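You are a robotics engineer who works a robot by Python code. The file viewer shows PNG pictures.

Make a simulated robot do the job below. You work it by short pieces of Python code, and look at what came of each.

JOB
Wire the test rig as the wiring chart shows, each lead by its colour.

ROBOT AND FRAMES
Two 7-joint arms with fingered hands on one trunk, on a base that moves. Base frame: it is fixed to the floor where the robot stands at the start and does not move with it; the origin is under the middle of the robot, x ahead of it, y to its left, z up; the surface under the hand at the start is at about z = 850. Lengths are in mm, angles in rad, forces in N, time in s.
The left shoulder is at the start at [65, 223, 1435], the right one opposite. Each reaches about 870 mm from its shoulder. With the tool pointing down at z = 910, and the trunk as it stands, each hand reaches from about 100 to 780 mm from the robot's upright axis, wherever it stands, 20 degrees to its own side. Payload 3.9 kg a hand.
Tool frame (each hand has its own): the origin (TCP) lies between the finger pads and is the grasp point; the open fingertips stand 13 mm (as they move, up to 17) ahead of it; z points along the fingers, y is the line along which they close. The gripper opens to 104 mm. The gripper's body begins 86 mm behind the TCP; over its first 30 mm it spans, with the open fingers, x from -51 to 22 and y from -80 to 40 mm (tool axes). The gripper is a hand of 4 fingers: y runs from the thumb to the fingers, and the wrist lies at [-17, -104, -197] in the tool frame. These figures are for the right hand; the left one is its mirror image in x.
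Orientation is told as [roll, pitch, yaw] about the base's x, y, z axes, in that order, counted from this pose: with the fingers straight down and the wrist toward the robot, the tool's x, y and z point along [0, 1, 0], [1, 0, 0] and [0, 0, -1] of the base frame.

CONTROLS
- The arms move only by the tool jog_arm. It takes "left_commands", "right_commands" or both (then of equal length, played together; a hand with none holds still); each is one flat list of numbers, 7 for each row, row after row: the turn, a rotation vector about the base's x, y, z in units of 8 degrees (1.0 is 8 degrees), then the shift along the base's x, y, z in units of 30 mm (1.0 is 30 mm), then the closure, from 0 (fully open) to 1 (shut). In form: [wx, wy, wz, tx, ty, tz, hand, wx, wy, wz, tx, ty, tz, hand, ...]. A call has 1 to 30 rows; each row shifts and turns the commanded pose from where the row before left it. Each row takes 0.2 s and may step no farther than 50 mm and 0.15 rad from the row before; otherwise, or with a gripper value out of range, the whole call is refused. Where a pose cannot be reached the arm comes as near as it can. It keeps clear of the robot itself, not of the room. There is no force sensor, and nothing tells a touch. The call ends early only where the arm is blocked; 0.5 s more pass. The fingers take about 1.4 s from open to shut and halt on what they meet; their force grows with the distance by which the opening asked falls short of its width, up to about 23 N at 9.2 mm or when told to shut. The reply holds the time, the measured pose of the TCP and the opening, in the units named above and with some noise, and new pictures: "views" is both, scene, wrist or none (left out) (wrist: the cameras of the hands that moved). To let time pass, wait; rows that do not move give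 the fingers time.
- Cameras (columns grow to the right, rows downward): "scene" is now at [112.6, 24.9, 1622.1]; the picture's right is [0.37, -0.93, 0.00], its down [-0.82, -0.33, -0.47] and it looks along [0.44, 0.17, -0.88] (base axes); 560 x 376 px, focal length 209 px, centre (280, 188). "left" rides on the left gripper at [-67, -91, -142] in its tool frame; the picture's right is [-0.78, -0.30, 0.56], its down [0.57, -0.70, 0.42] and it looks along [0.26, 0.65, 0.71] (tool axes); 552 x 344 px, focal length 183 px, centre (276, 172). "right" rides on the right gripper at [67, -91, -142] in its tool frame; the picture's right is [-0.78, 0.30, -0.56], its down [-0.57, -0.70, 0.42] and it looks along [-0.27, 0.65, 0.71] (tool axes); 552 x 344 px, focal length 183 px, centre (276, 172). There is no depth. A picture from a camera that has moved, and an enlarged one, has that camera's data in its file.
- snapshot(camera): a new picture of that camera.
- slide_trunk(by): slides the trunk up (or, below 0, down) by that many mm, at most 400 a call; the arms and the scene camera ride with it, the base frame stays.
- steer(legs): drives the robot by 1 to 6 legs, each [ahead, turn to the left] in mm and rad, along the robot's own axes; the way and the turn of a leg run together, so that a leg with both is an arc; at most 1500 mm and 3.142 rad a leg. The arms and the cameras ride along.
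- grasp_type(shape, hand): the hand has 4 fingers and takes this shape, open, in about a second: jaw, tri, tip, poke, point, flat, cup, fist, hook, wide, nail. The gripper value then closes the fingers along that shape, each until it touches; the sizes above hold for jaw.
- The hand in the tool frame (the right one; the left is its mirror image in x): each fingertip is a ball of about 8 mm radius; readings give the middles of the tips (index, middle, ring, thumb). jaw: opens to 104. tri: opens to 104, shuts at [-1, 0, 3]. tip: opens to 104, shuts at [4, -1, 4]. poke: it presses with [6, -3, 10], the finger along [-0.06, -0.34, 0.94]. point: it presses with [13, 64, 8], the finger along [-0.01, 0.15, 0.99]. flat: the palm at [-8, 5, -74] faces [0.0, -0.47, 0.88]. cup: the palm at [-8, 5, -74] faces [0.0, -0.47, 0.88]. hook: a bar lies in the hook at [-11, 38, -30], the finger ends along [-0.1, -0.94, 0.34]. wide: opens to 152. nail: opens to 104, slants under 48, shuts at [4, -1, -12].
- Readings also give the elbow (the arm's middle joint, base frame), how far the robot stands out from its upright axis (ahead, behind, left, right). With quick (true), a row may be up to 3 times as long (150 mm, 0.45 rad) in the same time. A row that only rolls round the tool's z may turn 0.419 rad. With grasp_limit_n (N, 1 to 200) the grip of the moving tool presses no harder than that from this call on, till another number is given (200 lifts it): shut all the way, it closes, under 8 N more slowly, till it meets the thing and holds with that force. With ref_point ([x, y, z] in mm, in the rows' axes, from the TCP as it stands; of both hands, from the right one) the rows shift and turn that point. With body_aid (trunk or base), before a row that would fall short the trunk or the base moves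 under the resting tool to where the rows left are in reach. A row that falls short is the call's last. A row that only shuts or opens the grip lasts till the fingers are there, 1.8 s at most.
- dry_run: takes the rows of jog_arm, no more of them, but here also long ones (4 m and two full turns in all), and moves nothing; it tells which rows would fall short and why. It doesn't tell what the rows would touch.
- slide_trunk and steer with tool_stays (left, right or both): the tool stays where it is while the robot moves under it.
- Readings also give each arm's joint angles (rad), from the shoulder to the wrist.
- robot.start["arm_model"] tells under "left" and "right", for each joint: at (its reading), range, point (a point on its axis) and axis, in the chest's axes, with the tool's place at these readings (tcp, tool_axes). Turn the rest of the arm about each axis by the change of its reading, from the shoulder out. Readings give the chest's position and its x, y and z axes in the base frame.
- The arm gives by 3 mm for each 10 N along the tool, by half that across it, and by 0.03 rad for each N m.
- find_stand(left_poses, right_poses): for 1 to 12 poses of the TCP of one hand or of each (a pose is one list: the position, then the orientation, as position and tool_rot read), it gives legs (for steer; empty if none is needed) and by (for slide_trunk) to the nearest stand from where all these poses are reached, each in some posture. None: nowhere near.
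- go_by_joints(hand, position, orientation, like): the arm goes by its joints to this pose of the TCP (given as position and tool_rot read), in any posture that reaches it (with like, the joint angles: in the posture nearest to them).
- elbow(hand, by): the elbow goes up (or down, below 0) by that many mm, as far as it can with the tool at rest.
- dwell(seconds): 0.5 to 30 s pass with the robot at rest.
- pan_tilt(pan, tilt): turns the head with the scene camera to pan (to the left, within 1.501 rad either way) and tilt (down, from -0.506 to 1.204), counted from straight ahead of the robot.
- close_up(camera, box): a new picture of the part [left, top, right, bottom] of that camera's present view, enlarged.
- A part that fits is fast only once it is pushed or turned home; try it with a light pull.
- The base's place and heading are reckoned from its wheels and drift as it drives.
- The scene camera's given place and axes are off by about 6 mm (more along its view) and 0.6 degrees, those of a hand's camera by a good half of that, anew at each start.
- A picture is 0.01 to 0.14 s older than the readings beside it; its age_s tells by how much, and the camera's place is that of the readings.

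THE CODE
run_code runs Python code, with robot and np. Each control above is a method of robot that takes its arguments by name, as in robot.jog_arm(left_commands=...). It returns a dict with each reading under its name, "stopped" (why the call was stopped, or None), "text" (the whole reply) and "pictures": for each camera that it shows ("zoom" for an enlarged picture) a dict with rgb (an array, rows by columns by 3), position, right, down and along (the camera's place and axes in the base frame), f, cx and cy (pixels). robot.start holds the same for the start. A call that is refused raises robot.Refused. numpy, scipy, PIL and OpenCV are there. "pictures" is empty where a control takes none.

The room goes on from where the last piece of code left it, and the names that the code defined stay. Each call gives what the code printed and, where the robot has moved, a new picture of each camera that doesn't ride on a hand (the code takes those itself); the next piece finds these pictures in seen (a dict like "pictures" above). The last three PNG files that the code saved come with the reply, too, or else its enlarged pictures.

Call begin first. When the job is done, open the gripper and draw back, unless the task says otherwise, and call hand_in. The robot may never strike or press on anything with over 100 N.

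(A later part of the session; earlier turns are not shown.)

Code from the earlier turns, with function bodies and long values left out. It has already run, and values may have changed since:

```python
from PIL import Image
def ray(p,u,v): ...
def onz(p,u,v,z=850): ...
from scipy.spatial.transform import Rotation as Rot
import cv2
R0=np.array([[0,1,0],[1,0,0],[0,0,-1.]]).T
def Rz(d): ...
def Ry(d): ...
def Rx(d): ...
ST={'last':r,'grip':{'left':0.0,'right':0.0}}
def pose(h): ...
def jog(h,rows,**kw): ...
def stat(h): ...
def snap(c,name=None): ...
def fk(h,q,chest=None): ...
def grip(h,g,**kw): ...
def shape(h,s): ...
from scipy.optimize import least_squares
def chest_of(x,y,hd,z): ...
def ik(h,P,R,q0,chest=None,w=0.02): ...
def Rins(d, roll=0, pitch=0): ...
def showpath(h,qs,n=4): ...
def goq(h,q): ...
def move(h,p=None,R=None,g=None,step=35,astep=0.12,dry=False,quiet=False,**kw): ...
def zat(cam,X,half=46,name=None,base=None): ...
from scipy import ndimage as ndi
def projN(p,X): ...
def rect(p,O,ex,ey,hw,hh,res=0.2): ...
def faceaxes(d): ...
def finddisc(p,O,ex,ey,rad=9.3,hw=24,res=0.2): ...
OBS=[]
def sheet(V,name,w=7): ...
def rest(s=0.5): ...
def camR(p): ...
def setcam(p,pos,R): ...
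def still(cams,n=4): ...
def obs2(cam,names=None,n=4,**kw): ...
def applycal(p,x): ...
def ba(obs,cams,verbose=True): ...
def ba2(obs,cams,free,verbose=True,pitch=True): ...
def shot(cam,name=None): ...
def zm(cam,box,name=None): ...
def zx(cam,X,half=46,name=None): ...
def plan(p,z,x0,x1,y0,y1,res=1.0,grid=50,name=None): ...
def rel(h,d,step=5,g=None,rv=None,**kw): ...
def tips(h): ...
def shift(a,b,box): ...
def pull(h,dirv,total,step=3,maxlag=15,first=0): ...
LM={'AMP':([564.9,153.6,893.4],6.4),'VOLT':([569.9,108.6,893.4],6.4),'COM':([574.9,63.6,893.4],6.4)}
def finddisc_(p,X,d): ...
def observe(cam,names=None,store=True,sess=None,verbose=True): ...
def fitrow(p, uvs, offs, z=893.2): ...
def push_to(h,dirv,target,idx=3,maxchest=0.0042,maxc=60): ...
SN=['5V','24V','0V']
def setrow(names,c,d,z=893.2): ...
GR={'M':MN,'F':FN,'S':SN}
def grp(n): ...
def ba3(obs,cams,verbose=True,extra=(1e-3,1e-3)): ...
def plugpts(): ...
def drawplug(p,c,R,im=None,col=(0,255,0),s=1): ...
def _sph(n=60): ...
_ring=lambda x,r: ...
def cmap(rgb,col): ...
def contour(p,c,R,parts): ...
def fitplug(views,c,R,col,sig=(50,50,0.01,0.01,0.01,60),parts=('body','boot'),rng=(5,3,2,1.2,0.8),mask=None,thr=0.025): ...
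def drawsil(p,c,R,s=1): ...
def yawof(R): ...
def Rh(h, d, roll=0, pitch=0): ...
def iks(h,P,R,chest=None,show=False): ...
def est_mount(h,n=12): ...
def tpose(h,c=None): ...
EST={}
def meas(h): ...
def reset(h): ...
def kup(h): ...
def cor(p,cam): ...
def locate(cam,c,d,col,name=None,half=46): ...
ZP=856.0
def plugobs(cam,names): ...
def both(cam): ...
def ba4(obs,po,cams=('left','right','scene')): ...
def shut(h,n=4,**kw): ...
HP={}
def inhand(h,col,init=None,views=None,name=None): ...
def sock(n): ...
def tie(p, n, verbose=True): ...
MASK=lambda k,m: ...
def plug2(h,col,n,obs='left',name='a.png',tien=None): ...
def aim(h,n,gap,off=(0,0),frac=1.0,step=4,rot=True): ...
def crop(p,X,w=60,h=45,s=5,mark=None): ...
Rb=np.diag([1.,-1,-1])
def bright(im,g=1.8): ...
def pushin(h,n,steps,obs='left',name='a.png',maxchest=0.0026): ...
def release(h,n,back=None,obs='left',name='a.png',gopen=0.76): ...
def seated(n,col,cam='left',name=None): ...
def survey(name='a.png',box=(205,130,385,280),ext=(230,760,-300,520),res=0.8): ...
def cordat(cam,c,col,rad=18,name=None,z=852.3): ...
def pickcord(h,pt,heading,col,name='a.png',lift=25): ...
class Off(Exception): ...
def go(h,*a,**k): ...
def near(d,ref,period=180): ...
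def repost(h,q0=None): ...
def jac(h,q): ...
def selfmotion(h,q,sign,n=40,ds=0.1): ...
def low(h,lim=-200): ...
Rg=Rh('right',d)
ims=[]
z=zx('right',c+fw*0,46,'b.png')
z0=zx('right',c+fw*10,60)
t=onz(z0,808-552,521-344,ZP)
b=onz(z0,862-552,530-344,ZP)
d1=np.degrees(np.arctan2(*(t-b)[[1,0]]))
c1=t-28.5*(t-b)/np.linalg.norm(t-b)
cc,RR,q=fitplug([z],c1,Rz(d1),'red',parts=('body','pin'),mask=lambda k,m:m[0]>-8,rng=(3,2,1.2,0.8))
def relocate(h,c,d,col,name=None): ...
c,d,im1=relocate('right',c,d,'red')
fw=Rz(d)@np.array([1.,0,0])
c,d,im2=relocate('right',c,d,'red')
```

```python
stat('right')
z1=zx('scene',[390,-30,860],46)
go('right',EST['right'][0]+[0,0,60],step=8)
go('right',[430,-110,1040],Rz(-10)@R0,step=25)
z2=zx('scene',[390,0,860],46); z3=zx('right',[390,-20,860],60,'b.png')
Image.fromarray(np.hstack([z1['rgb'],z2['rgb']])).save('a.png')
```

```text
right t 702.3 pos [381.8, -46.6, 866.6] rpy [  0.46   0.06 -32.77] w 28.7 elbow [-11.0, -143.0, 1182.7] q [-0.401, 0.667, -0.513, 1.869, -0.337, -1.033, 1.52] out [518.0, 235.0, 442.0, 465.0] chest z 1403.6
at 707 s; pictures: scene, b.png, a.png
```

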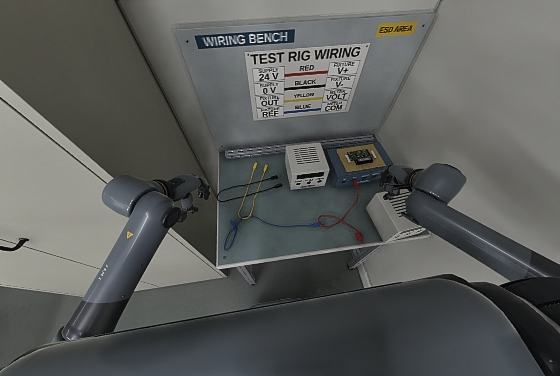

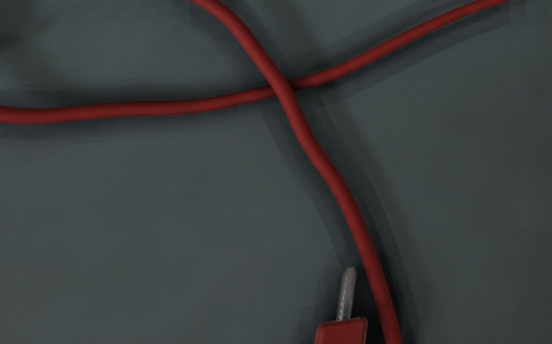

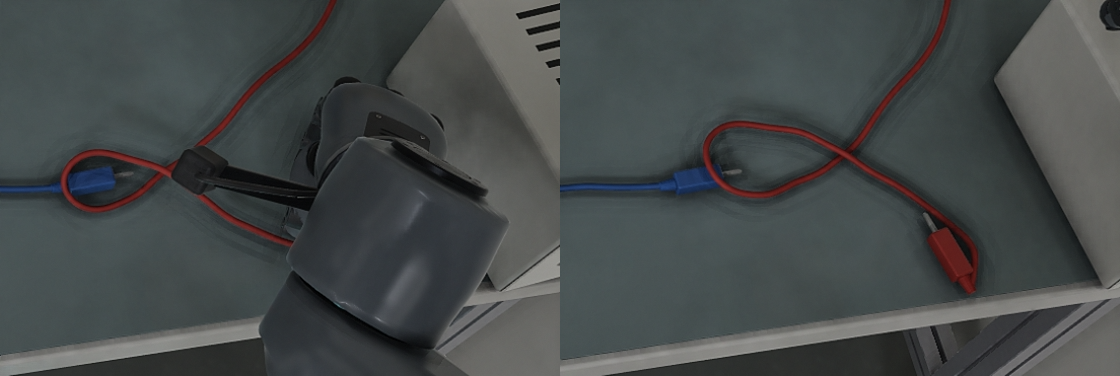

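```python
low('right')
grip('right',0.8)
go('right',[420,0,1000],Rz(50)@R0,step=25,wait=False)
go('right',[405,-10,930],Rz(105)@R0,step=20,quiet=False)
pt,dc=cordat('right',[392,-28],'red',rad=12,name='c.png'); dc=near(dc,220); print(dc)
z=zx('right',[380,-30,860],70,'a.png')
```

```text
right t 708.8 pos [429.4, -110.4, 1040.1] rpy [-0.29  0.   -9.91] w 28.7 elbow [-16.1, -100.8, 1155.8] q [-0.396, 0.429, 0.108, 2.251, 0.248, -1.246, 0.375] out [518.0, 235.0, 443.0, 456.0] chest z 1404.2
grip 0.8 w 19.1 [[8.1, 18.7, 4.1], [-11.2, 17.9, 3.4], [-29.8, -6.9, -53.5], [0.1, -18.6, 3.1]]
right t 714.6 pos [403.7, -9.3, 930.6] rpy [  0.46  -0.06 105.37] w 19.0 elbow [116.1, -180.0, 1208.7] q [-0.005, 0.866, -0.267, 1.768, 1.475, -1.419, -1.48] out [518.0, 235.0, 443.0, 515.0] chest z 1402.7
cord [395.57 -30.49] -124.8 width 3.6875
235.15073758890316
at 715 s; pictures: scene, c.png, a.png
```

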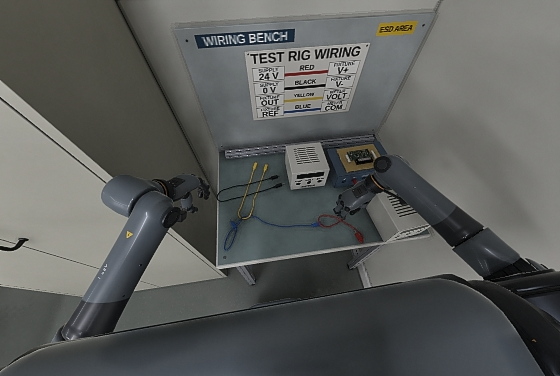

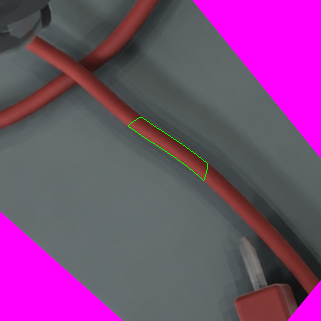

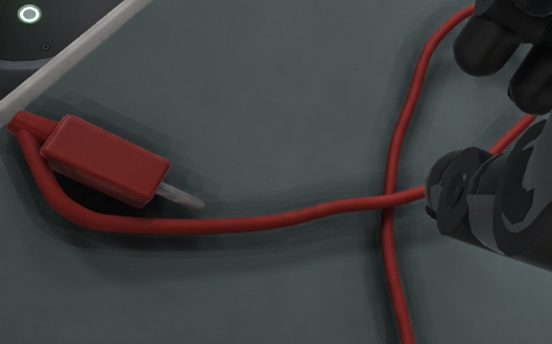

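```python
q=iks('right',[391,-36,862],Rh('right',215),show=True)
assert q is not None
go('right',[391,-36,915],Rh('right',215),step=15,quiet=False)
pickcord('right',[391.5,-36],215,'red',lift=20)
```

```text
right [391 -36 862] (array([ 0.07,  0.69, -0.29,  1.48,  1.3 , -1.61, -1.93]), 'mg 0.40', 'elbow', array([ 134., -141., 1177.]))
right t 716.1 pos [392.6, -36.1, 916.3] rpy [  0.    -0.11 124.9 ] w 19.0 elbow [135.5, -184.5, 1216.0] q [0.077, 0.892, -0.354, 1.662, 1.501, -1.562, -1.803] out [518.0, 235.0, 443.0, 517.0] chest z 1402.7
[391.12 -36.69 863.39]
  shut 721.5 0.0 [[7.3, -0.5, 3.7], [-10.3, 2.7, 4.3], [-0.4, -11.2, 5.1]]
  shut 722.6 0.0 [[5.8, -2.7, 1.5], [-11.1, 1.4, 3.9], [-1.0, -8.8, 4.1]]
  shut 723.3 0.0 [[5.8, -2.7, 1.5], [-11.1, 1.4, 3.9], [-1.0, -8.8, 4.1]]
[[6.0, -4.2, 2.6], [-11.1, 1.4, 3.9], [-30.6, -4.2, -65.5], [-1.0, -7.8, 3.7]]
at 725 s; pictures: scene, a.png
```

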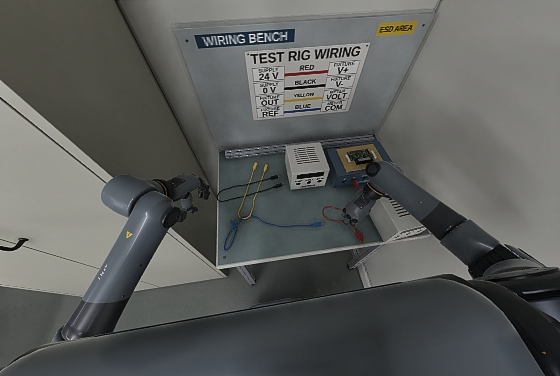

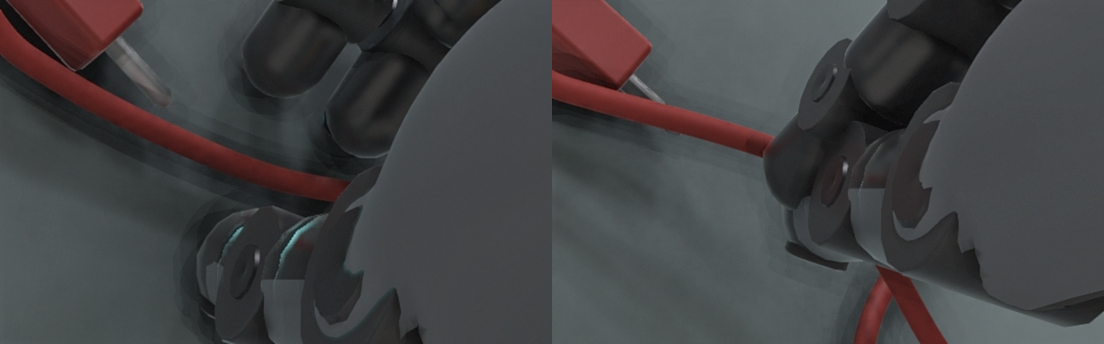

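```python
go('right',[400,-30,950],Rh('right',205),step=10,wait=False)
go('right',[420,10,1000],Rh('right',180),step=10)
z1=zx('scene',[420,40,900],75)
go('right',[430,120,1005],Rh('right',150),step=10,wait=False)
go('right',[420,210,1000],Rh('right',135),step=10,quiet=False); rest(1)
z2=zx('scene',[420,100,900],90)
z3=zx('left',[430,150,900],90,'c.png')
Image.fromarray(np.hstack([z1['rgb'],z2['rgb']])).save('b.png')
```

```text
right t 734.9 pos [419.7, 209.0, 998.8] rpy [-0.11 -0.23 45.38] w 0.0 elbow [82.1, -82.0, 1135.7] q [-0.061, 0.452, -0.595, 2.157, 0.311, -1.178, 0.056] out [518.0, 235.0, 443.0, 409.0] chest z 1402.9
at 736 s; pictures: scene, c.png, b.png
```

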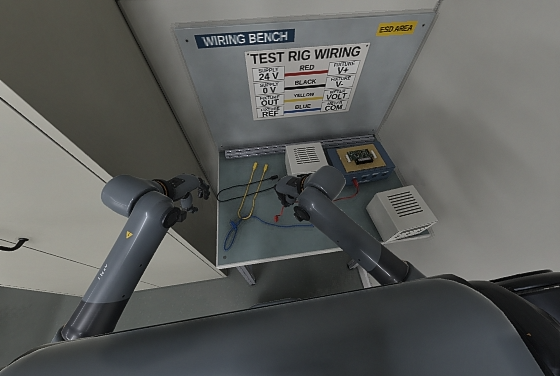

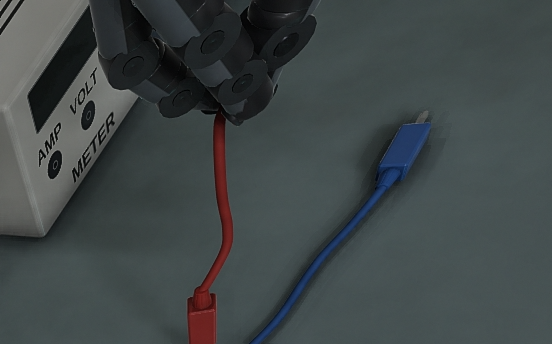

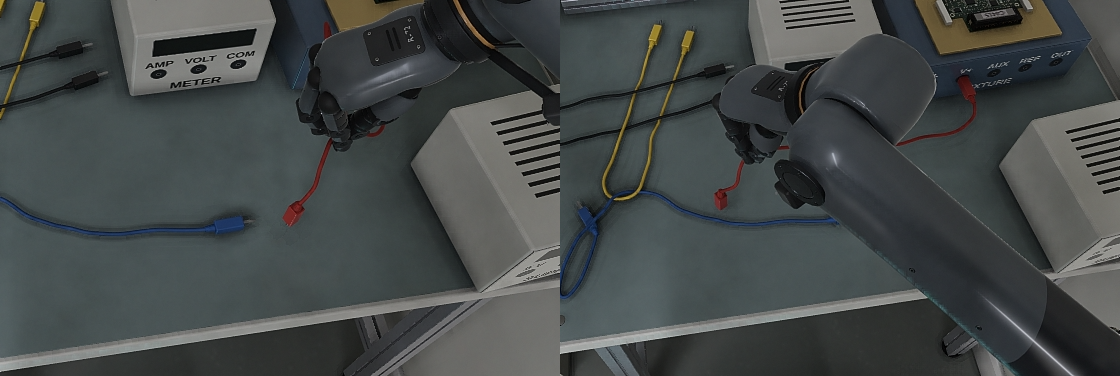

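```python
go('right',[378,225,965],step=8); rest(1)
z1=zx('left',[360,250,880],70)
go('right',[392,210,925],step=5)
go('right',[415,187,890],step=5)
z2=zx('left',[360,250,870],70)
go('right',[440,163,864],step=5,update=False)
grip('right',0.72); rest()
go('right',[440,163,900],step=8,wait=False)
go('right',[420,40,1020],Rz(20)@R0,step=25)
Image.fromarray(np.hstack([z1['rgb'],z2['rgb']])).save('b.png')
go('right',[440,-120,1060],Rz(-10)@R0,step=30); low('right')
zs=survey()
```

```text
grip 0.72 w 34.5 [[8.8, 28.1, 4.1], [-11.2, 24.0, 4.7], [-30.0, -7.5, -54.5], [-0.3, -23.9, 3.5]]
at 755 s; pictures: scene, b.png, a.png
```

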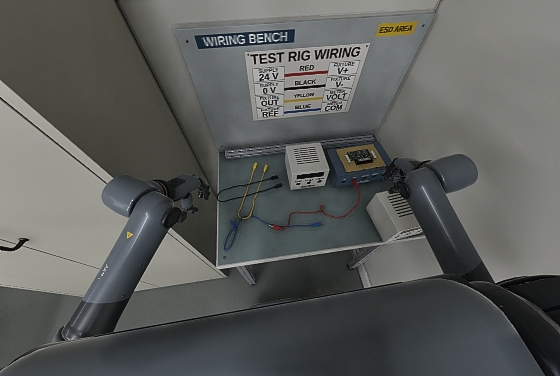

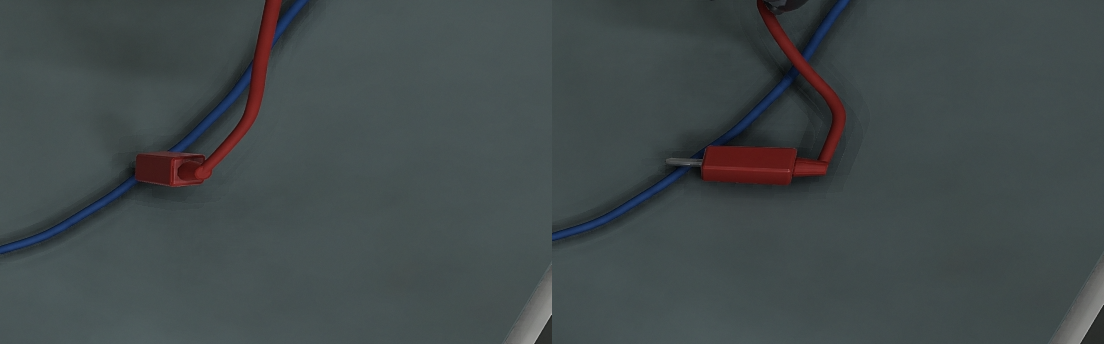

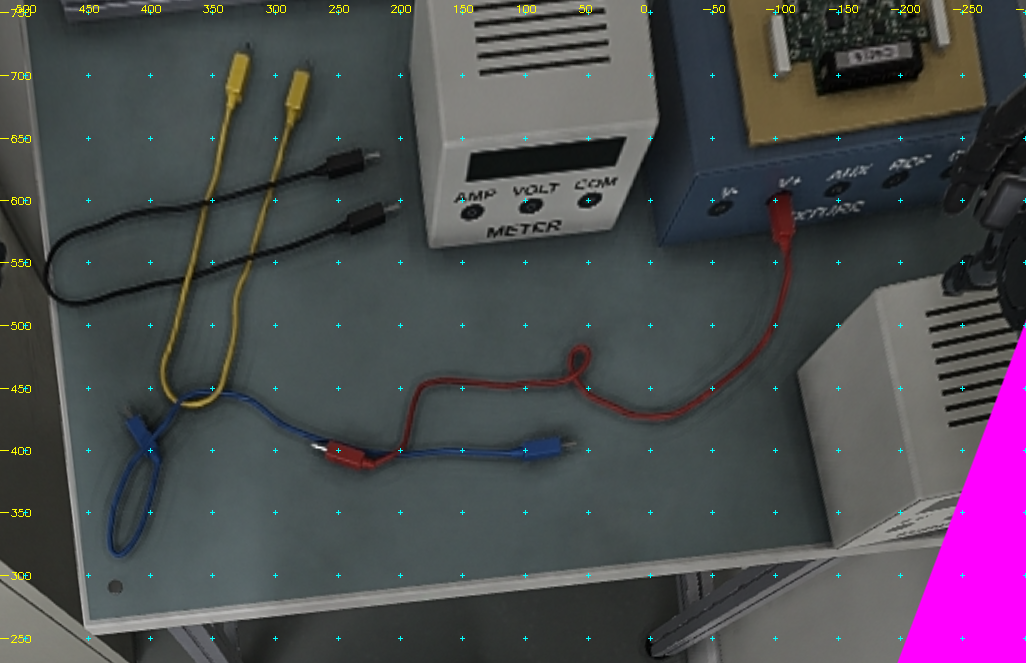

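```python
z1=zx('scene',[460,55,860],46,'c.png')
go('right',[420,100,1000],Rz(-15)@R0,step=30,wait=False)
go('right',[415,215,930],Rh('right',72),step=20,quiet=False)
c,d,_=locate('right',[396,243],72,'red','a.png')
z=zx('left',c,46,'b.png')
```

```text
right t 759.8 pos [415.7, 216.0, 929.0] rpy [ -0.11   0.17 -17.88] w 29.7 elbow [66.0, -12.5, 1114.8] q [-0.072, 0.218, -0.833, 1.791, -0.522, -1.391, 1.304] out [518.0, 235.0, 443.0, 332.0] chest z 1403.1
red right [396.59 244.29 856.  ] 71.8 (63, 59)
at 760 s; pictures: scene, c.png, a.png, b.png
```

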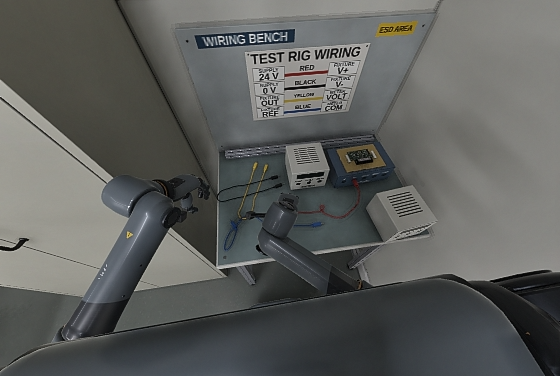

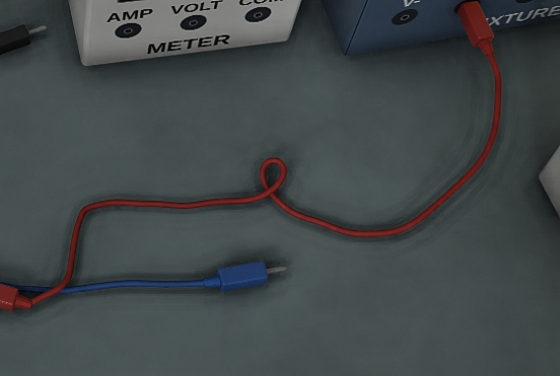

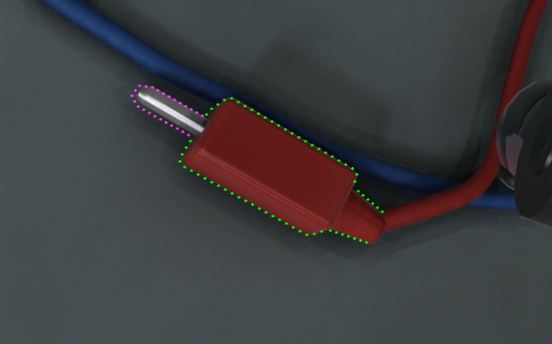

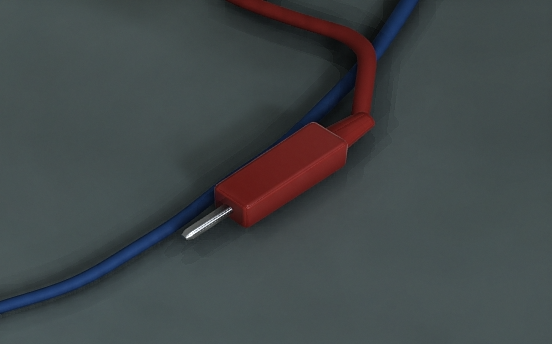

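```python
grip('right',0.82)
pt,dc=cordat('right',[421,287],'blue',rad=12); dc=near(dc,60); print(dc)
assert abs(dc-60)<25
pickcord('right',pt,dc,'blue',lift=5,name='c.png')
go('right',[pt[0]+45,pt[1]-22,865],step=5,update=False)
grip('right',0.72)
go('right',[pt[0]+45,pt[1]-22,900],step=8,wait=False)
go('right',[415,215,930],Rh('right',72),step=20)
c,d,_=locate('right',c,d,'red','a.png')
z=zx('scene',c,46,'b.png')
```

```text
grip 0.82 w 19.0 [[7.2, 17.6, 4.2], [-11.9, 17.0, 4.0], [-30.0, -7.5, -54.5], [-0.1, -19.1, 3.0]]
cord [419.8  287.54] -114.2 width 4.1328125
65.77309643528693
[419.04 287.42 863.48]
  shut 767.1 0.0 [[7.4, 3.1, 3.8], [-10.9, 2.3, 2.1], [0.0, -1.8, 1.1]]
  shut 768.2 0.0 [[6.9, 2.7, 3.1], [-10.9, 2.3, 2.1], [-1.3, -1.6, 1.1]]
[[6.5, 1.9, 2.9], [-10.9, 2.3, 2.1], [-29.4, -4.3, -65.0], [-1.3, -1.6, 1.1]]
grip 0.72 w 27.6 [[9.2, 22.3, 3.7], [-11.2, 22.1, 4.0], [-29.8, -8.2, -53.4], [-0.7, -22.6, 2.7]]
red right [388.46 247.24 856.  ] 76.2 (62, 57)
at 777 s; pictures: scene, c.png, a.png, b.png
```

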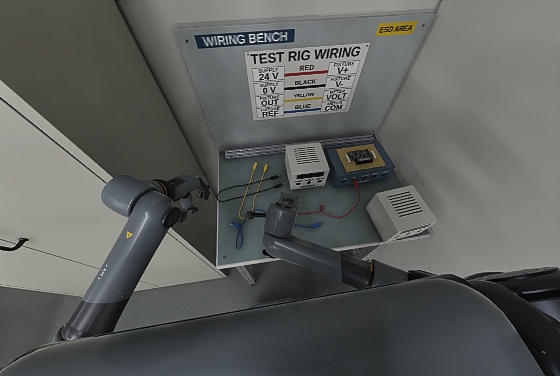

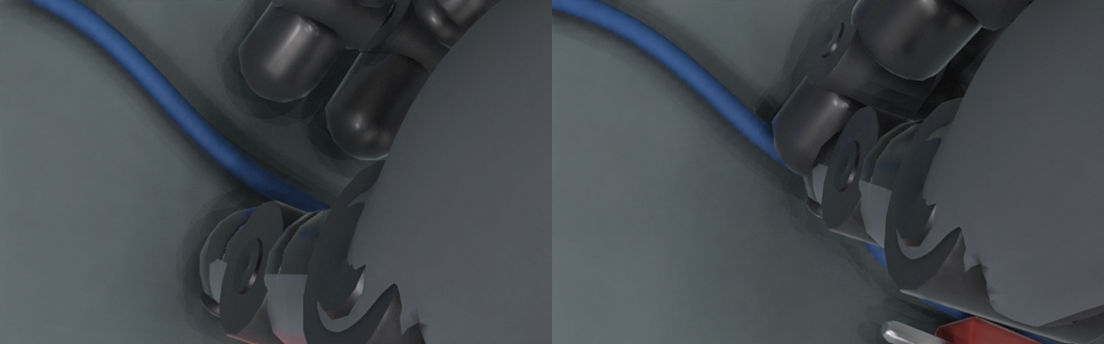

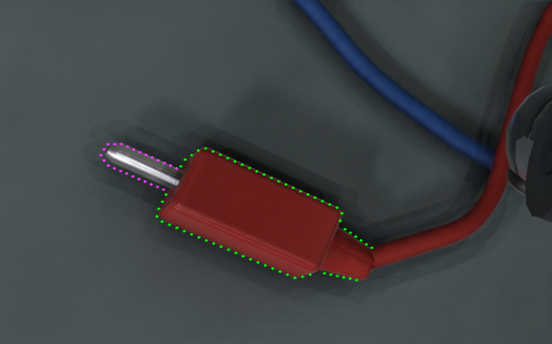

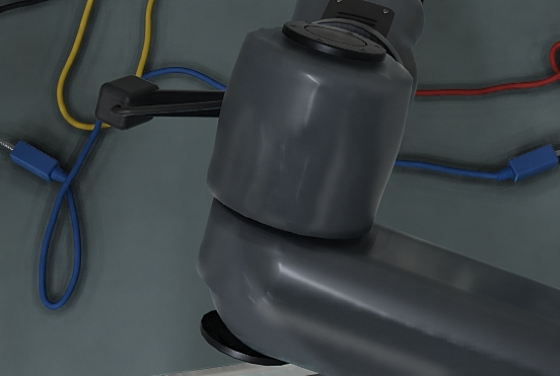

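```python
def pickplug(h,c,d,col,pitch=3,uc=4.5,ring=False,g=0.76,name='a.png',lift=25):
    grip(h,g); c=np.array(c,float); fw=Rz(d)@np.array([1.,0,0]); hd=d+180 if ring else d
    Rg=Rh(h,hd,0,pitch); zt=862.8+11*np.sin(np.radians(abs(pitch)))
    def tcp(c,fw,z): return np.r_[c[:2]-fw[:2]*uc-(Rg@np.array([0,0,7.]))[:2],z]
    go(h,tcp(c,fw,877),Rg,step=12)
    z=zx(h,np.r_[c[:2],ZP],46); cc,RR,q=fitplug([z],np.r_[c[:2],ZP],Rz(d),col,parts=('body','pin','boot'),rng=(3,2,1.2,0.8),mask=(lambda k,m:m[0]<8) if ring else (lambda k,m:m[0]>-10))
    d2=near(yawof(RR),d,360); print('refit',cc,round(d2,1),q); im=drawsil(z,cc,RR)
    if np.linalg.norm(cc[:2]-c[:2])<3 and abs(d2-d)<5 and q[1]>0.7*q[0]: c=(cc+np.r_[c[:2],ZP])/2
    else: print('refit not used')
    go(h,tcp(c,fw,zt+3.5),Rg,step=4)
    go(h,tcp(c,fw,zt),Rg,step=2,update=False); print('touch',meas(h)[0]-EST[h][0])
    z1=zx(h,c,46); shut(h,5); z2=zx(h,c,46)
    go(h,EST[h][0]+[0,0,lift],step=5); T=np.array(ST['last'][h+'_fingertips']); print(T[[0,1,3]].tolist())
    z3=zx(h,np.r_[c[:2],ZP+lift],46)
    sheet([bright(i,1.3) for i in (im,z1['rgb'],z2['rgb'],z3['rgb'])],name,2)
pickplug('right',c,d,'red')
```

```text
grip 0.76 w 25.6 [[9.0, 20.2, 4.6], [-10.2, 21.0, 4.0], [-29.8, -8.2, -53.4], [-0.3, -19.6, 3.0]]
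refit [388.47 247.2  856.  ] 74.9 (64, 59)
touch [-0.19 -0.04  0.03]
  shut 783.4 7.6 [[8.3, 10.5, 3.7], [-10.4, 11.3, 2.7], [-1.1, -12.0, 2.4]]
  shut 784.3 6.3 [[8.3, 9.3, 3.9], [-11.0, 10.7, 3.1], [-0.7, -11.4, 3.2]]
  shut 785.0 6.3 [[8.3, 9.3, 3.9], [-11.0, 10.7, 3.1], [-0.7, -11.4, 3.2]]
[[8.3, 9.3, 3.9], [-11.0, 10.7, 3.1], [-0.7, -11.4, 3.2]]
at 787 s; pictures: scene, a.png
```

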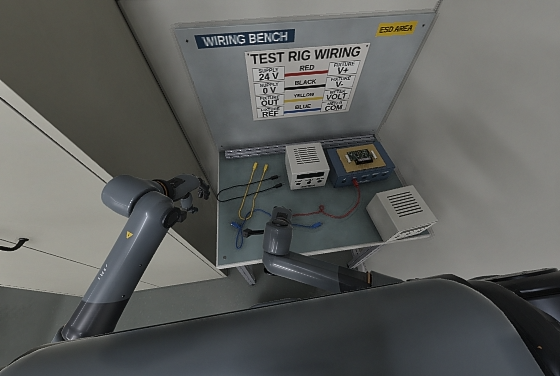

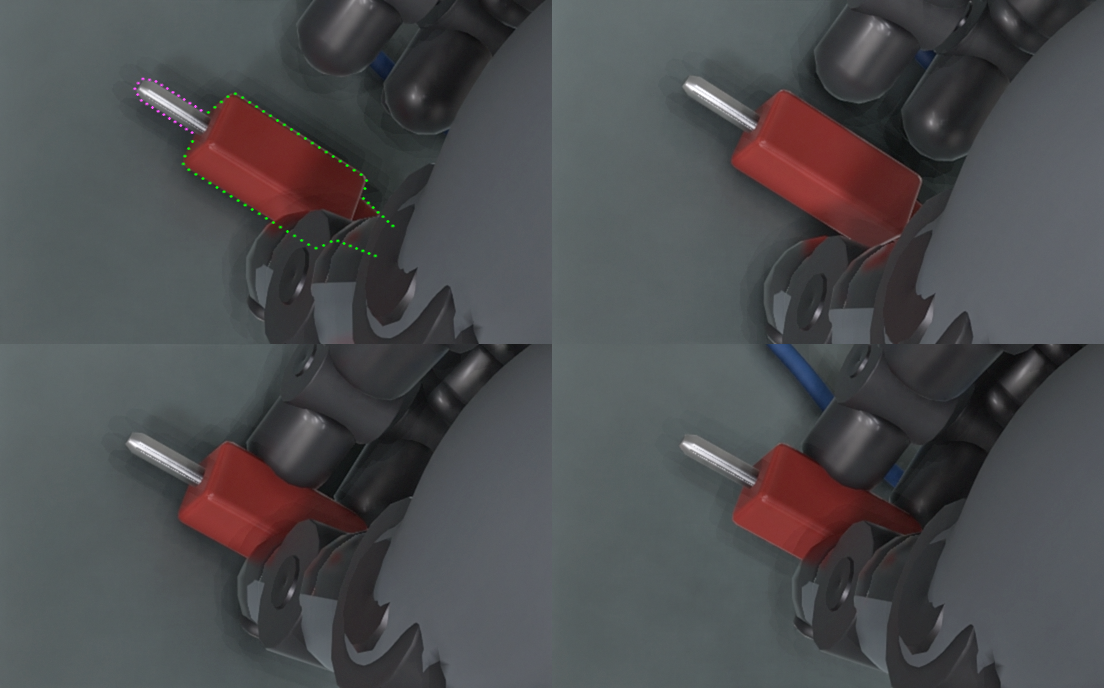

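```python
Bv=sock('V+')[0]-sock('V+')[1]*40
dirv=np.array([-0.40,0.91,0.1]); dirv/=np.linalg.norm(dirv)
Rg=Rh('right',105,0,3); ims=[]
def stretch(L,step=6):
    go('right',Bv+dirv*L+Rg@np.array([20.5,0,-7]),Rg,step=step)
    z=zx('scene',[470,70,880],60); im=np.array(z['rgb']); cv2.putText(im,str(L),(5,20),0,0.7,(255,255,0),1); ims.append(im)
    print(L,EST['right'][0],ST['last']['chest axes'][0][2],ST['last']['right_fingertips'][1])
for L in (390,415,430,440): stretch(L)
sheet(ims,'a.png',2)
```

```text
390 [375.36 282.12 939.96] -0.0001 [-10.9, 10.6, 2.8]
415 [366.57 304.25 941.41] -0.0002 [-10.9, 10.6, 2.8]
430 [360.21 318.71 942.92] -0.0001 [-10.9, 10.6, 2.8]
440 [355.4  327.48 943.99] -0.0001 [-10.9, 10.6, 2.8]
at 795 s; pictures: scene, a.png
```

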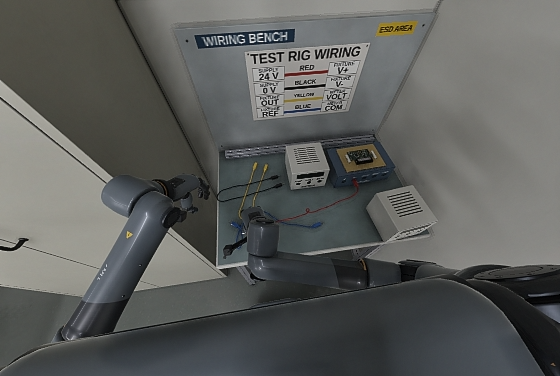

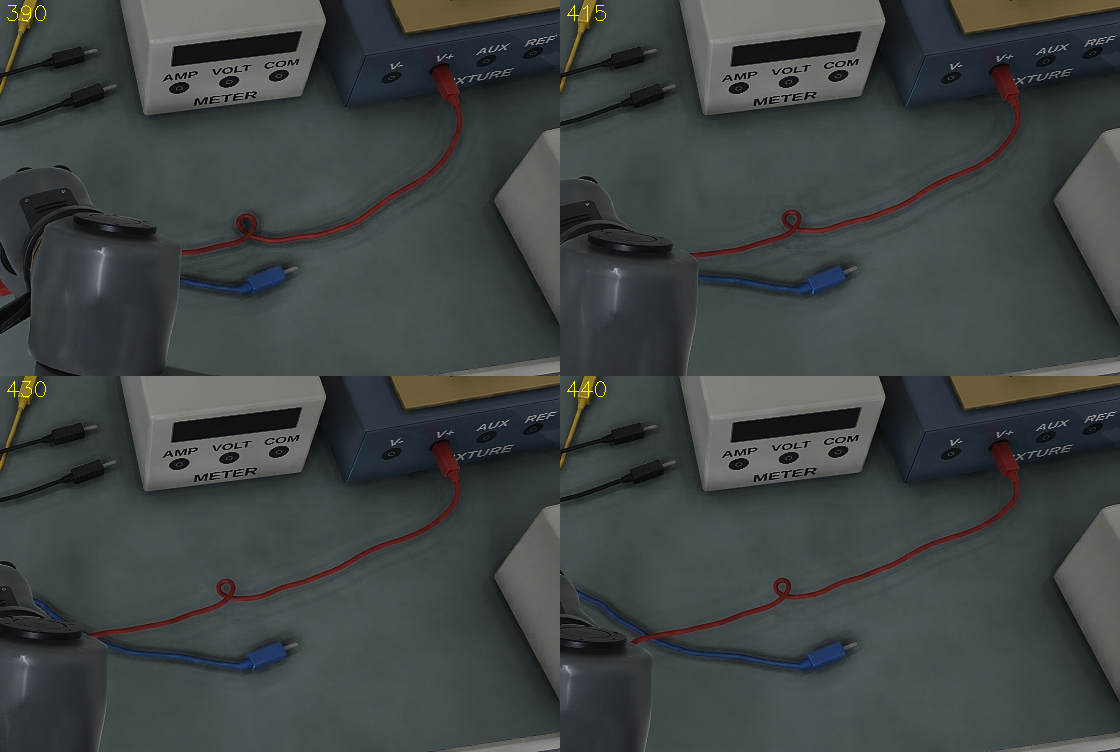

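```python
X,ax,dS=sock('24V'); print(X)
q=iks('right',X-ax*70+[0,0,7],Rh('right',dS,0,6),show=True)
q=iks('right',X-ax*70+[0,0,130],Rh('right',dS,0,6),show=True)
go('right',[360,200,1020],Rh('right',80,0,3),step=15,wait=False)
go('right',[340,50,1040],Rh('right',50,0,3),step=15,quiet=False)
z1=zx('scene',[420,20,900],80); z2=zx('left',[420,20,920],70)
Image.fromarray(np.hstack([z1['rgb'][:344],z2['rgb']])).save('a.png')
```

```text
[ 335.11 -222.47  892.1 ]
right [ 267. -237.  899.] (array([-0.72,  0.23,  0.12,  1.96, -0.33, -1.06,  1.54]), 'mg 0.43', 'elbow', array([-112.,  -43., 1177.]))
right [ 267. -237. 1022.] (array([-0.7 ,  0.1 ,  0.29,  2.32, -0.24, -1.35,  1.21]), 'mg 0.19', 'elbow', array([-108.,  -10., 1167.]))
right t 800.2 pos [339.4, 49.8, 1039.0] rpy [  2.81  -0.06 -39.82] w 6.2 elbow [6.4, -151.4, 1179.6] q [-0.337, 0.717, -0.703, 2.45, -0.367, -1.698, 1.609] out [518.0, 235.0, 442.0, 473.0] chest z 1405.0
at 800 s; pictures: scene, a.png
```

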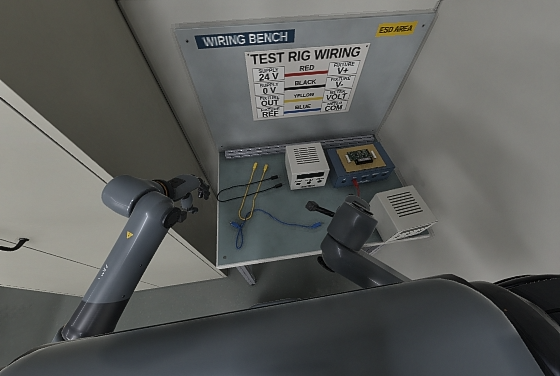

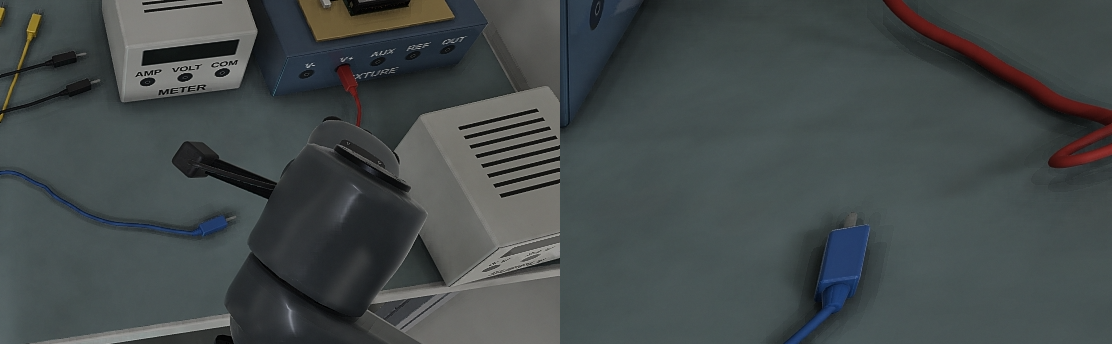

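```python
go('right',[270,-110,1010],Rh('right',25,0,5),step=15,wait=False)
go('right',[235,-235,930],Rh('right',dS,0,6),step=15,quiet=False)
grip('left',0.85)
go('left',[330,250,1000],Rz(-45)@R0,step=30,wait=False)
go('left',[240,40,900],Rz(-55)@R0,step=25,quiet=False)
shot('left','a.png'); shot('right','b.png')
o,V=observe('left',SN); o,V2=observe('right',SN); o,V3=observe('scene',SN); sheet(V+V2+V3,'c.png')
```

```text
right t 806.2 pos [234.7, -233.9, 929.2] rpy [  6.19   0.   -77.86] w 6.2 elbow [-135.3, -157.4, 1279.8] q [-0.962, 0.728, -0.066, 2.108, -0.208, -1.094, 2.019] out [518.0, 235.0, 442.0, 558.0] chest z 1405.0
grip 0.85 w 17.1 [[-7.6, 14.9, 4.5], [10.6, 15.2, 4.3], [30.3, -6.6, -54.8], [-0.4, -16.8, 2.9]]
left t 812.6 pos [239.1, 38.5, 900.8] rpy [ -0.06   0.11 -54.72] w 16.6 elbow [27.0, 439.4, 1114.7] q [0.002, -0.024, -1.354, 1.545, -0.215, -0.953, 0.358] out [303.0, 235.0, 280.0, 558.0] chest z 1404.5
   left 5V [ 325.45 -176.62  892.98] d [-0.38  1.81  0.88] r 9.01 sc 0.89 rms 0.05 True
   left 24V [ 334.7  -220.53  892.89] d [-0.41  1.94  0.79] r 9.01 sc 0.90 rms 0.07 True
   left 0V [ 343.95 -264.4   892.87] d [-0.44  2.1   0.77] r 9.02 sc 0.90 rms 0.09 True
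   right 5V [ 325.69 -177.77  893.6 ] d [-0.14  0.66  1.5 ] r 9.01 sc 0.87 rms 0.03 True
   right 24V [ 334.95 -221.68  893.52] d [-0.17  0.79  1.42] r 9.01 sc 0.86 rms 0.04 True
at 813 s; pictures: scene, a.png, b.png, c.png
```

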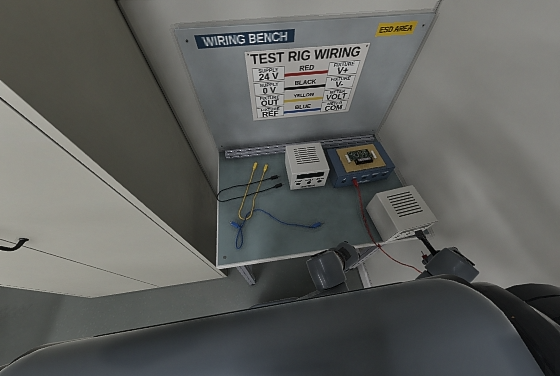

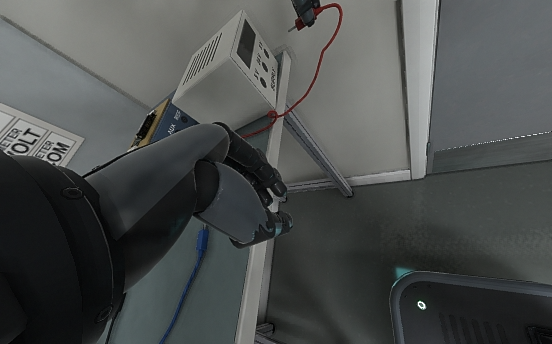

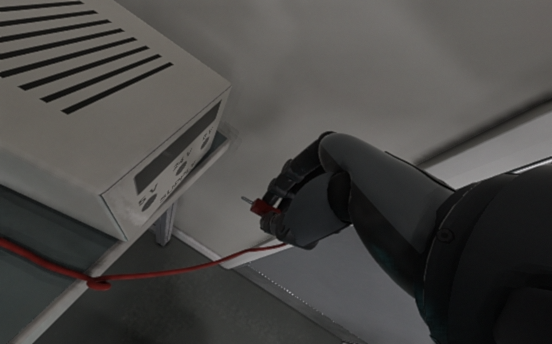

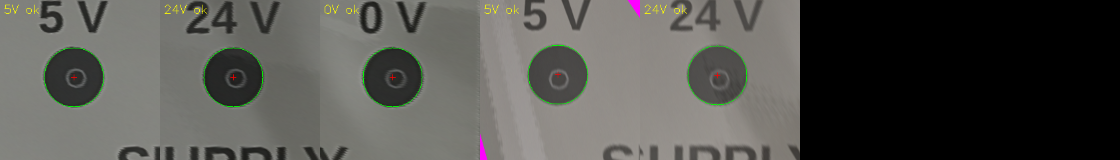

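```python
def fitrow(g,own='right',tmin=None,sig_own=0.15):
    t=ST['last']['time'] if tmin is None else tmin
    ob=[o for o in OBS if grp(o['n'])==g and o['t']>=t-0.01]; names=GR[g]; mid=names[len(names)//2]
    x0=np.r_[LM[mid][0],LM[mid][1]]
    rays=[ray(cor(o['p'],o['cam']),*o['uv']) for o in ob]
    def f(x):
        r=[]
        for o,(oo,d) in zip(ob,rays):
            X=x[:3]+(names.index(o['n'])-(len(names)-1)/2)*45*(Rz(x[3])@np.array([0,-1.,0])); e=(X-oo)-d*((X-oo)@d)
            if o['cam']!=own: e=e-x[4:7]
            r.append(e/sig_own)
        return np.r_[np.concatenate(r),x[4:7]/1.0,(x[2]-892)/0.8,(x[3]-x0[3])/0.7,(x[:2]-x0[:2])/3]
    s=least_squares(f,np.r_[x0,0,0,0]); x=s.x; print('row',g,x[:4],'change',x[:4]-x0,'other cam offset',x[4:7],'cost',round(s.cost,1))
    setrow(names,x[:2],x[3],x[2])
fitrow('S')
HP['right']=(np.array([4.5,-1.0,7.0]),Rb@Ry(3))
def plug2(h,col,n,obs='left',name='a.png',tien=None,sig=(8,8,8,10,8,8),rng=(4,3,2,1.5,1,0.7),store=True,at=None):
    Pt_,Rt_=EST[h][:2]; c_,R_=HP[h]; cw=Pt_+Rt_@c_; Rw=Rt_@R_; X,ax,dS=sock(n)
    zo=zx(h,cw+Rw[:,0]*8,46); zl=zx(obs,(cw+Rw[:,0]*20+X)/2,46); zl,f=tie(zl,tien or n)
    cc,RR,q=fitplug([zo,zl],cw,Rw,col,sig=sig,parts=('body','pin'),rng=rng,mask=MASK)
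    hp=(Rt_.T@(cc-Pt_),Rt_.T@RR); tip=cc+RR[:,0]*28.7; S=Rz(dS)
    if store: HP[h]=hp
    print(' centre(tool)',hp[0],'rpy(tool)',Rot.from_matrix(Rb.T@hp[1]).as_euler('xyz',degrees=True),'tip-socket (along,left,up)',S.T@(tip-X),'rpy',Rot.from_matrix(S.T@RR).as_euler('xyz',degrees=True),q)
    a=drawsil(zo,cc,RR); b=drawsil(zl,cc,RR); u,v=projN(zl,X); cv2.drawMarker(b,(int(u),int(v)),(255,255,0),0,8)
    Image.fromarray(bright(np.hstack([a,b]),1.3)).save(name)
    return cc,RR,zo,zl
def aim(h,n,gap,off=(0,0),yaw=0,up=0,step=4,rot=True):
    # bring pin tip 'gap' short of socket n, plug yawed (left +) and tilted up by the given degrees
    X,ax,dS=sock(n); Pt_,Rt_=EST[h][:2]; c_,R_=HP[h]; a=Rt_@R_[:,0]; want=Rz(dS+yaw)@Ry(-up)@np.array([1.,0,0])
    rv=np.cross(a,want)*rot; Rn=Rot.from_rotvec(rv).as_matrix()@Rt_
    tipt=c_+R_[:,0]*28.7; T=X-ax*gap+Rz(dS)@np.array([0,off[0],off[1]])
    go(h,T-Rn@tipt,Rn,step=step,astep=0.04)
    print(' hand vs socket rpy',Rot.from_matrix(Rz(dS).T@Rn@Rb).as_euler('xyz',degrees=True))
aim('right','24V',30,up=3,step=10)
cc,RR,zo,zl=plug2('right','red','24V')
```

```text
row S [ 335.39 -222.18  892.27   11.86] change [ 0.28  0.29  0.17 -0.04] other cam offset [-0.29 -0.24  0.07] cost 0.4
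 hand vs socket rpy [-0.03 -6.    0.  ]
 tie 24V shift [-0.27 -0.22  0.07] r 9.03 sc 0.88 rms 0.06
 centre(tool) [ 4.62 -2.25  6.22] rpy(tool) [-58.64   3.87   3.45] tip-socket (along,left,up) [-30.     2.58   0.16] rpy [-59.04  -2.2    3.27] (63, 48)
at 815 s; pictures: scene, a.png
```

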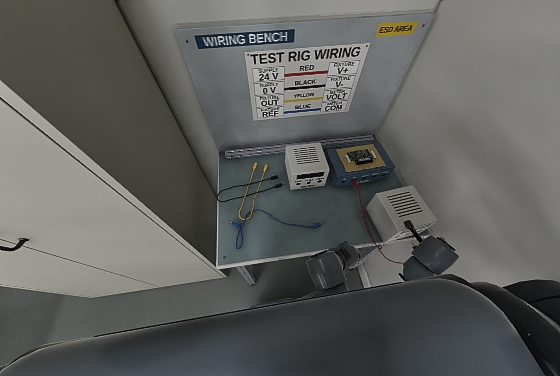

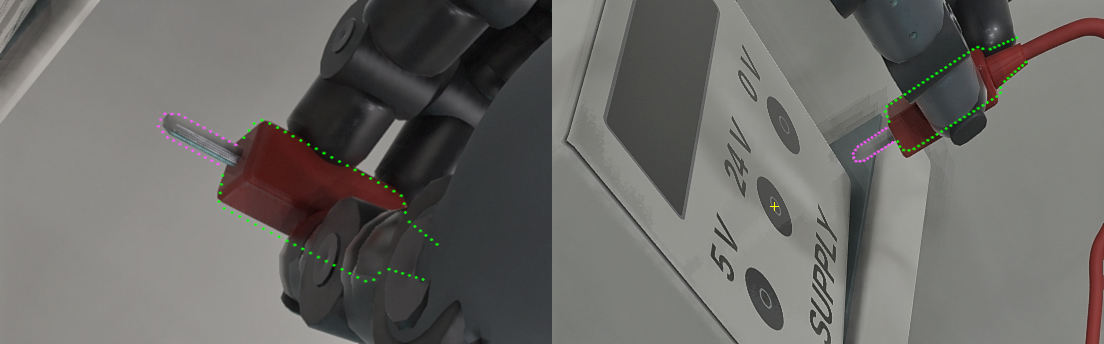

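```python
def fitplug(views,c,R,col,sig=(50,50,0.01,0.01,0.01,60),parts=('body','boot'),rng=(5,3,2,1.2,0.8),mask=None,thr=0.025):
    c0,R0_=np.array(c,float),R.copy(); x=np.zeros(6); sig=np.array(sig,float)
    masks=mask if isinstance(mask,(list,tuple)) else [mask]*len(views)
    maps=[{'b':cmap(p['rgb'],col),'p':cmap(p['rgb'],'pin')} for p in views]
    P=lambda x:(c0+R0_@x[:3],R0_@Rot.from_rotvec(np.radians(x[3:])).as_matrix())
    for rg in rng:
        cc,RR=P(x); data=[]
        for p,mp,mk in zip(views,maps,masks):
            sc=p['f']/((cc-p['position'])@p['along']); s=np.arange(-rg*sc,rg*sc,0.25); M=[];U=[];N=[]
            for k,m,u,nn in contour(p,cc,RR,parts):
                if mk and not mk(k,m): continue
                if k=='pin' and rg>2.1 and col!='black': continue
                q=u+s[:,None]*nn-0.5; Hh,Ww=mp['b'].shape
                if q[:,0].min()<1 or q[:,1].min()<1 or q[:,0].max()>Ww-2 or q[:,1].max()>Hh-2: continue
                pr=ndi.map_coordinates(mp['p' if k=='pin' else 'b'],[q[:,1],q[:,0]],order=1); d=-ndi.gaussian_filter1d(pr,3,order=1,mode='nearest')*4
                if k=='pin': d=np.abs(d)
                j=np.argmax(d*(1-0.3*(s/s.max())**2))
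                if d[j]<thr: continue
                M.append(m);U.append(u+s[j]*nn);N.append(nn)
            if M: data.append((p,np.array(M),np.array(U),np.array(N),sc))
        def f(x,raw=False):
            cc,RR=P(x); r=np.concatenate([((projN(p,cc+M@RR.T)-U)*N).sum(1)/sc for p,M,U,N,sc in data])
            return r if raw else np.r_[np.sign(r)*np.sqrt(np.log1p((r/max(0.25,rg/5))**2)),x/sig]
        x=least_squares(f,x).x
    r=f(x,True); cc,RR=P(x)
    return cc,RR,(len(r),int((np.abs(r)<0.35).sum()))
MO=lambda k,m:k=='pin' or (k=='body' and (m[0]>12.5 or (m[0]>3 and m[2]<0)))
ML=lambda k,m:k=='pin' or k=='boot' or m[0]>10 or m[0]<-13.5
def plug2(h,col,n,obs='left',name='a.png',tien=None,sig=(4,3,3,2.5,4,4),rng=(3,2.2,1.5,1,0.7),store=True,pin=True):
    Pt_,Rt_=EST[h][:2]; c_,R_=HP[h]; cw=Pt_+Rt_@c_; Rw=Rt_@R_; X,ax,dS=sock(n)
    zo=zx(h,cw+Rw[:,0]*8,46); zl=zx(obs,(cw+Rw[:,0]*10+X)/2,46); zl,f=tie(zl,tien or n)
    cc,RR,q=fitplug([zo,zl],cw,Rw,col,sig=sig,parts=('body','pin','boot') if pin else ('body','boot'),rng=rng,mask=[MO,ML])
    hp=(Rt_.T@(cc-Pt_),Rt_.T@RR); tip=cc+RR[:,0]*28.7; S=Rz(dS)
    if store: HP[h]=hp
    print(' centre(tool)',hp[0],'rpy(tool)',Rot.from_matrix(Rb.T@hp[1]).as_euler('xyz',degrees=True),'tip-socket (along,left,up)',S.T@(tip-X),'rpy',Rot.from_matrix(S.T@RR).as_euler('xyz',degrees=True),q)
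    a=drawsil(zo,cc,RR); b=drawsil(zl,cc,RR); u,v=projN(zl,X); cv2.drawMarker(b,(int(u),int(v)),(255,255,0),0,8)
    u,v=projN(zl,cc+RR[:,0]*5); M=np.array([[2,0,276-2*u],[0,2,172-2*v]],float); b2=cv2.warpAffine(drawsil(zl,cc,RR,2),np.array([[1,0,276-2*u],[0,1,172-2*v]],float),(552,344))
    Image.fromarray(bright(np.vstack([np.hstack([a,b]),np.hstack([np.asarray(zo['rgb']),b2])]),1.3)).save(name)
    return cc,RR,zo,zl
HP['right']=(np.array([4.6,-1.5,7.0]),Rb@Rz(3)@Ry(3))
cc,RR,zo,zl=plug2('right','red','24V')
```

```text
tie 24V shift [-0.28 -0.22  0.05] r 9.04 sc 0.88 rms 0.06
 centre(tool) [ 4.74 -2.26  6.54] rpy(tool) [2.96 4.33 1.33] tip-socket (along,left,up) [-29.8    1.53  -0.38] rpy [ 2.79 -1.74  1.15] (89, 59)
at 815 s; pictures: a.png
```

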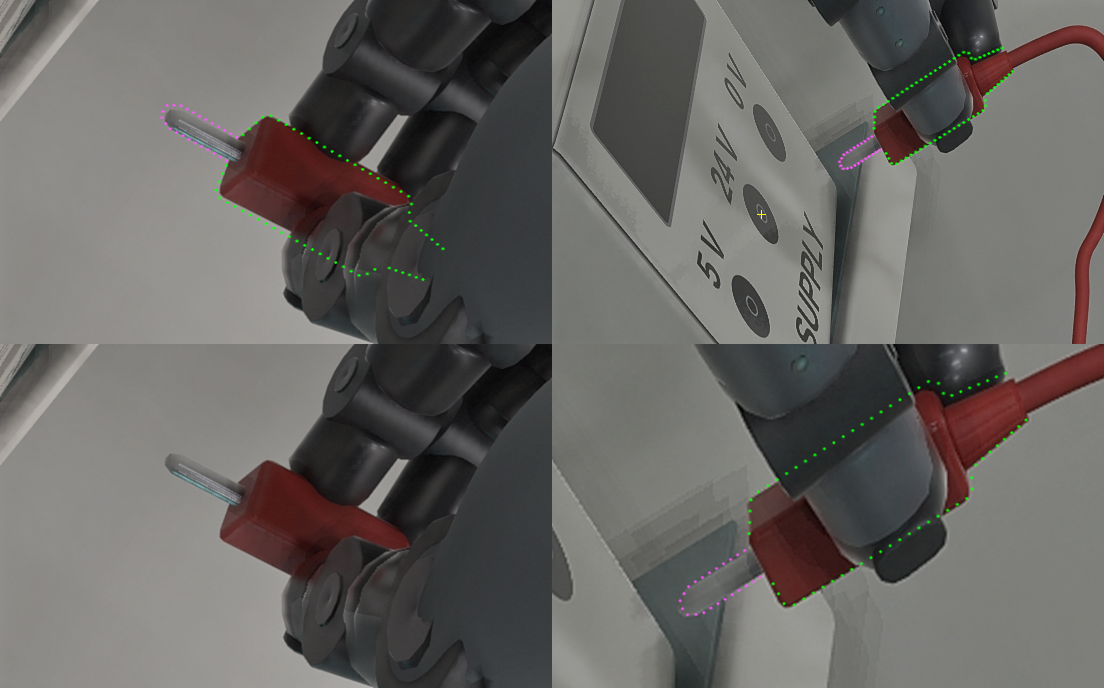

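```python
def bigsil(p,cc,RR,X,s=3,w=552,h=344):
    u,v=projN(p,X); return cv2.warpAffine(drawsil(p,cc,RR,s),np.array([[1,0,w/2-s*u],[0,1,h/2-s*v]],float),(w,h))
def plug2(h,col,n,obs='left',name='a.png',tien=None,multi=True,store=True,pin=True):
    Pt_,Rt_=EST[h][:2]; c_,R_=HP[h]; cw=Pt_+Rt_@c_; Rw=Rt_@R_; X,ax,dS=sock(n)
    zo=zx(h,cw+Rw[:,0]*8,46); zl=zx(obs,(cw+Rw[:,0]*10+X)/2,46); zl,f=tie(zl,tien or n)
    res=[]
    starts=[(ro,ya,pi) for ro in (-15,0,15) for ya,pi in ((0,0),(3,-2),(-3,2))] if multi else [(0,0,0)]
    for ro,ya,pi in starts:
        cc,RR,q=fitplug([zo,zl],cw,Rw@Rx(ro)@Rz(ya)@Ry(pi),col,sig=(4,3,3,4,4,4) if multi else (1,1,1,2,1,1),parts=('body','pin','boot') if pin else ('body','boot'),rng=(3,2.0,1.5,1,0.7) if multi else (1.5,1,0.7),mask=[MO,ML])
        res.append((q[1],cc,RR,q))
    res.sort(key=lambda t:-t[0]); S=Rz(dS)
    for _,cc,RR,q in res[:3]: print('  ',q,'c',Rt_.T@(cc-Pt_),'tip-socket',S.T@(cc+RR[:,0]*28.7-X),'rpy',Rot.from_matrix(S.T@RR).as_euler('xyz',degrees=True))
    _,cc,RR,q=res[0]
    if store: HP[h]=(Rt_.T@(cc-Pt_),Rt_.T@RR)
    Image.fromarray(bright(np.vstack([np.hstack([bigsil(zo,cc,RR,cc+RR[:,0]*14,2),bigsil(zl,cc,RR,cc+RR[:,0]*3,2)]),np.hstack([np.asarray(zo['rgb']),np.asarray(zl['rgb'])])]),1.3)).save(name)
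    return cc,RR,zo,zl
cc,RR,zo,zl=plug2('right','red','24V')
```

```text
tie 24V shift [-0.28 -0.22  0.05] r 9.04 sc 0.88 rms 0.07
   (94, 71) c [ 4.99 -2.43  6.56] tip-socket [-29.56   1.97  -0.13] rpy [-13.9   -2.22   1.68]
   (91, 71) c [ 5.41 -0.48  7.57] tip-socket [-29.25   2.18  -0.1 ] rpy [ 7.34 -4.2   6.04]
   (90, 68) c [ 5.42 -0.44  7.59] tip-socket [-29.24   2.22  -0.06] rpy [ 7.26 -4.32  6.19]
at 815 s; pictures: a.png
```

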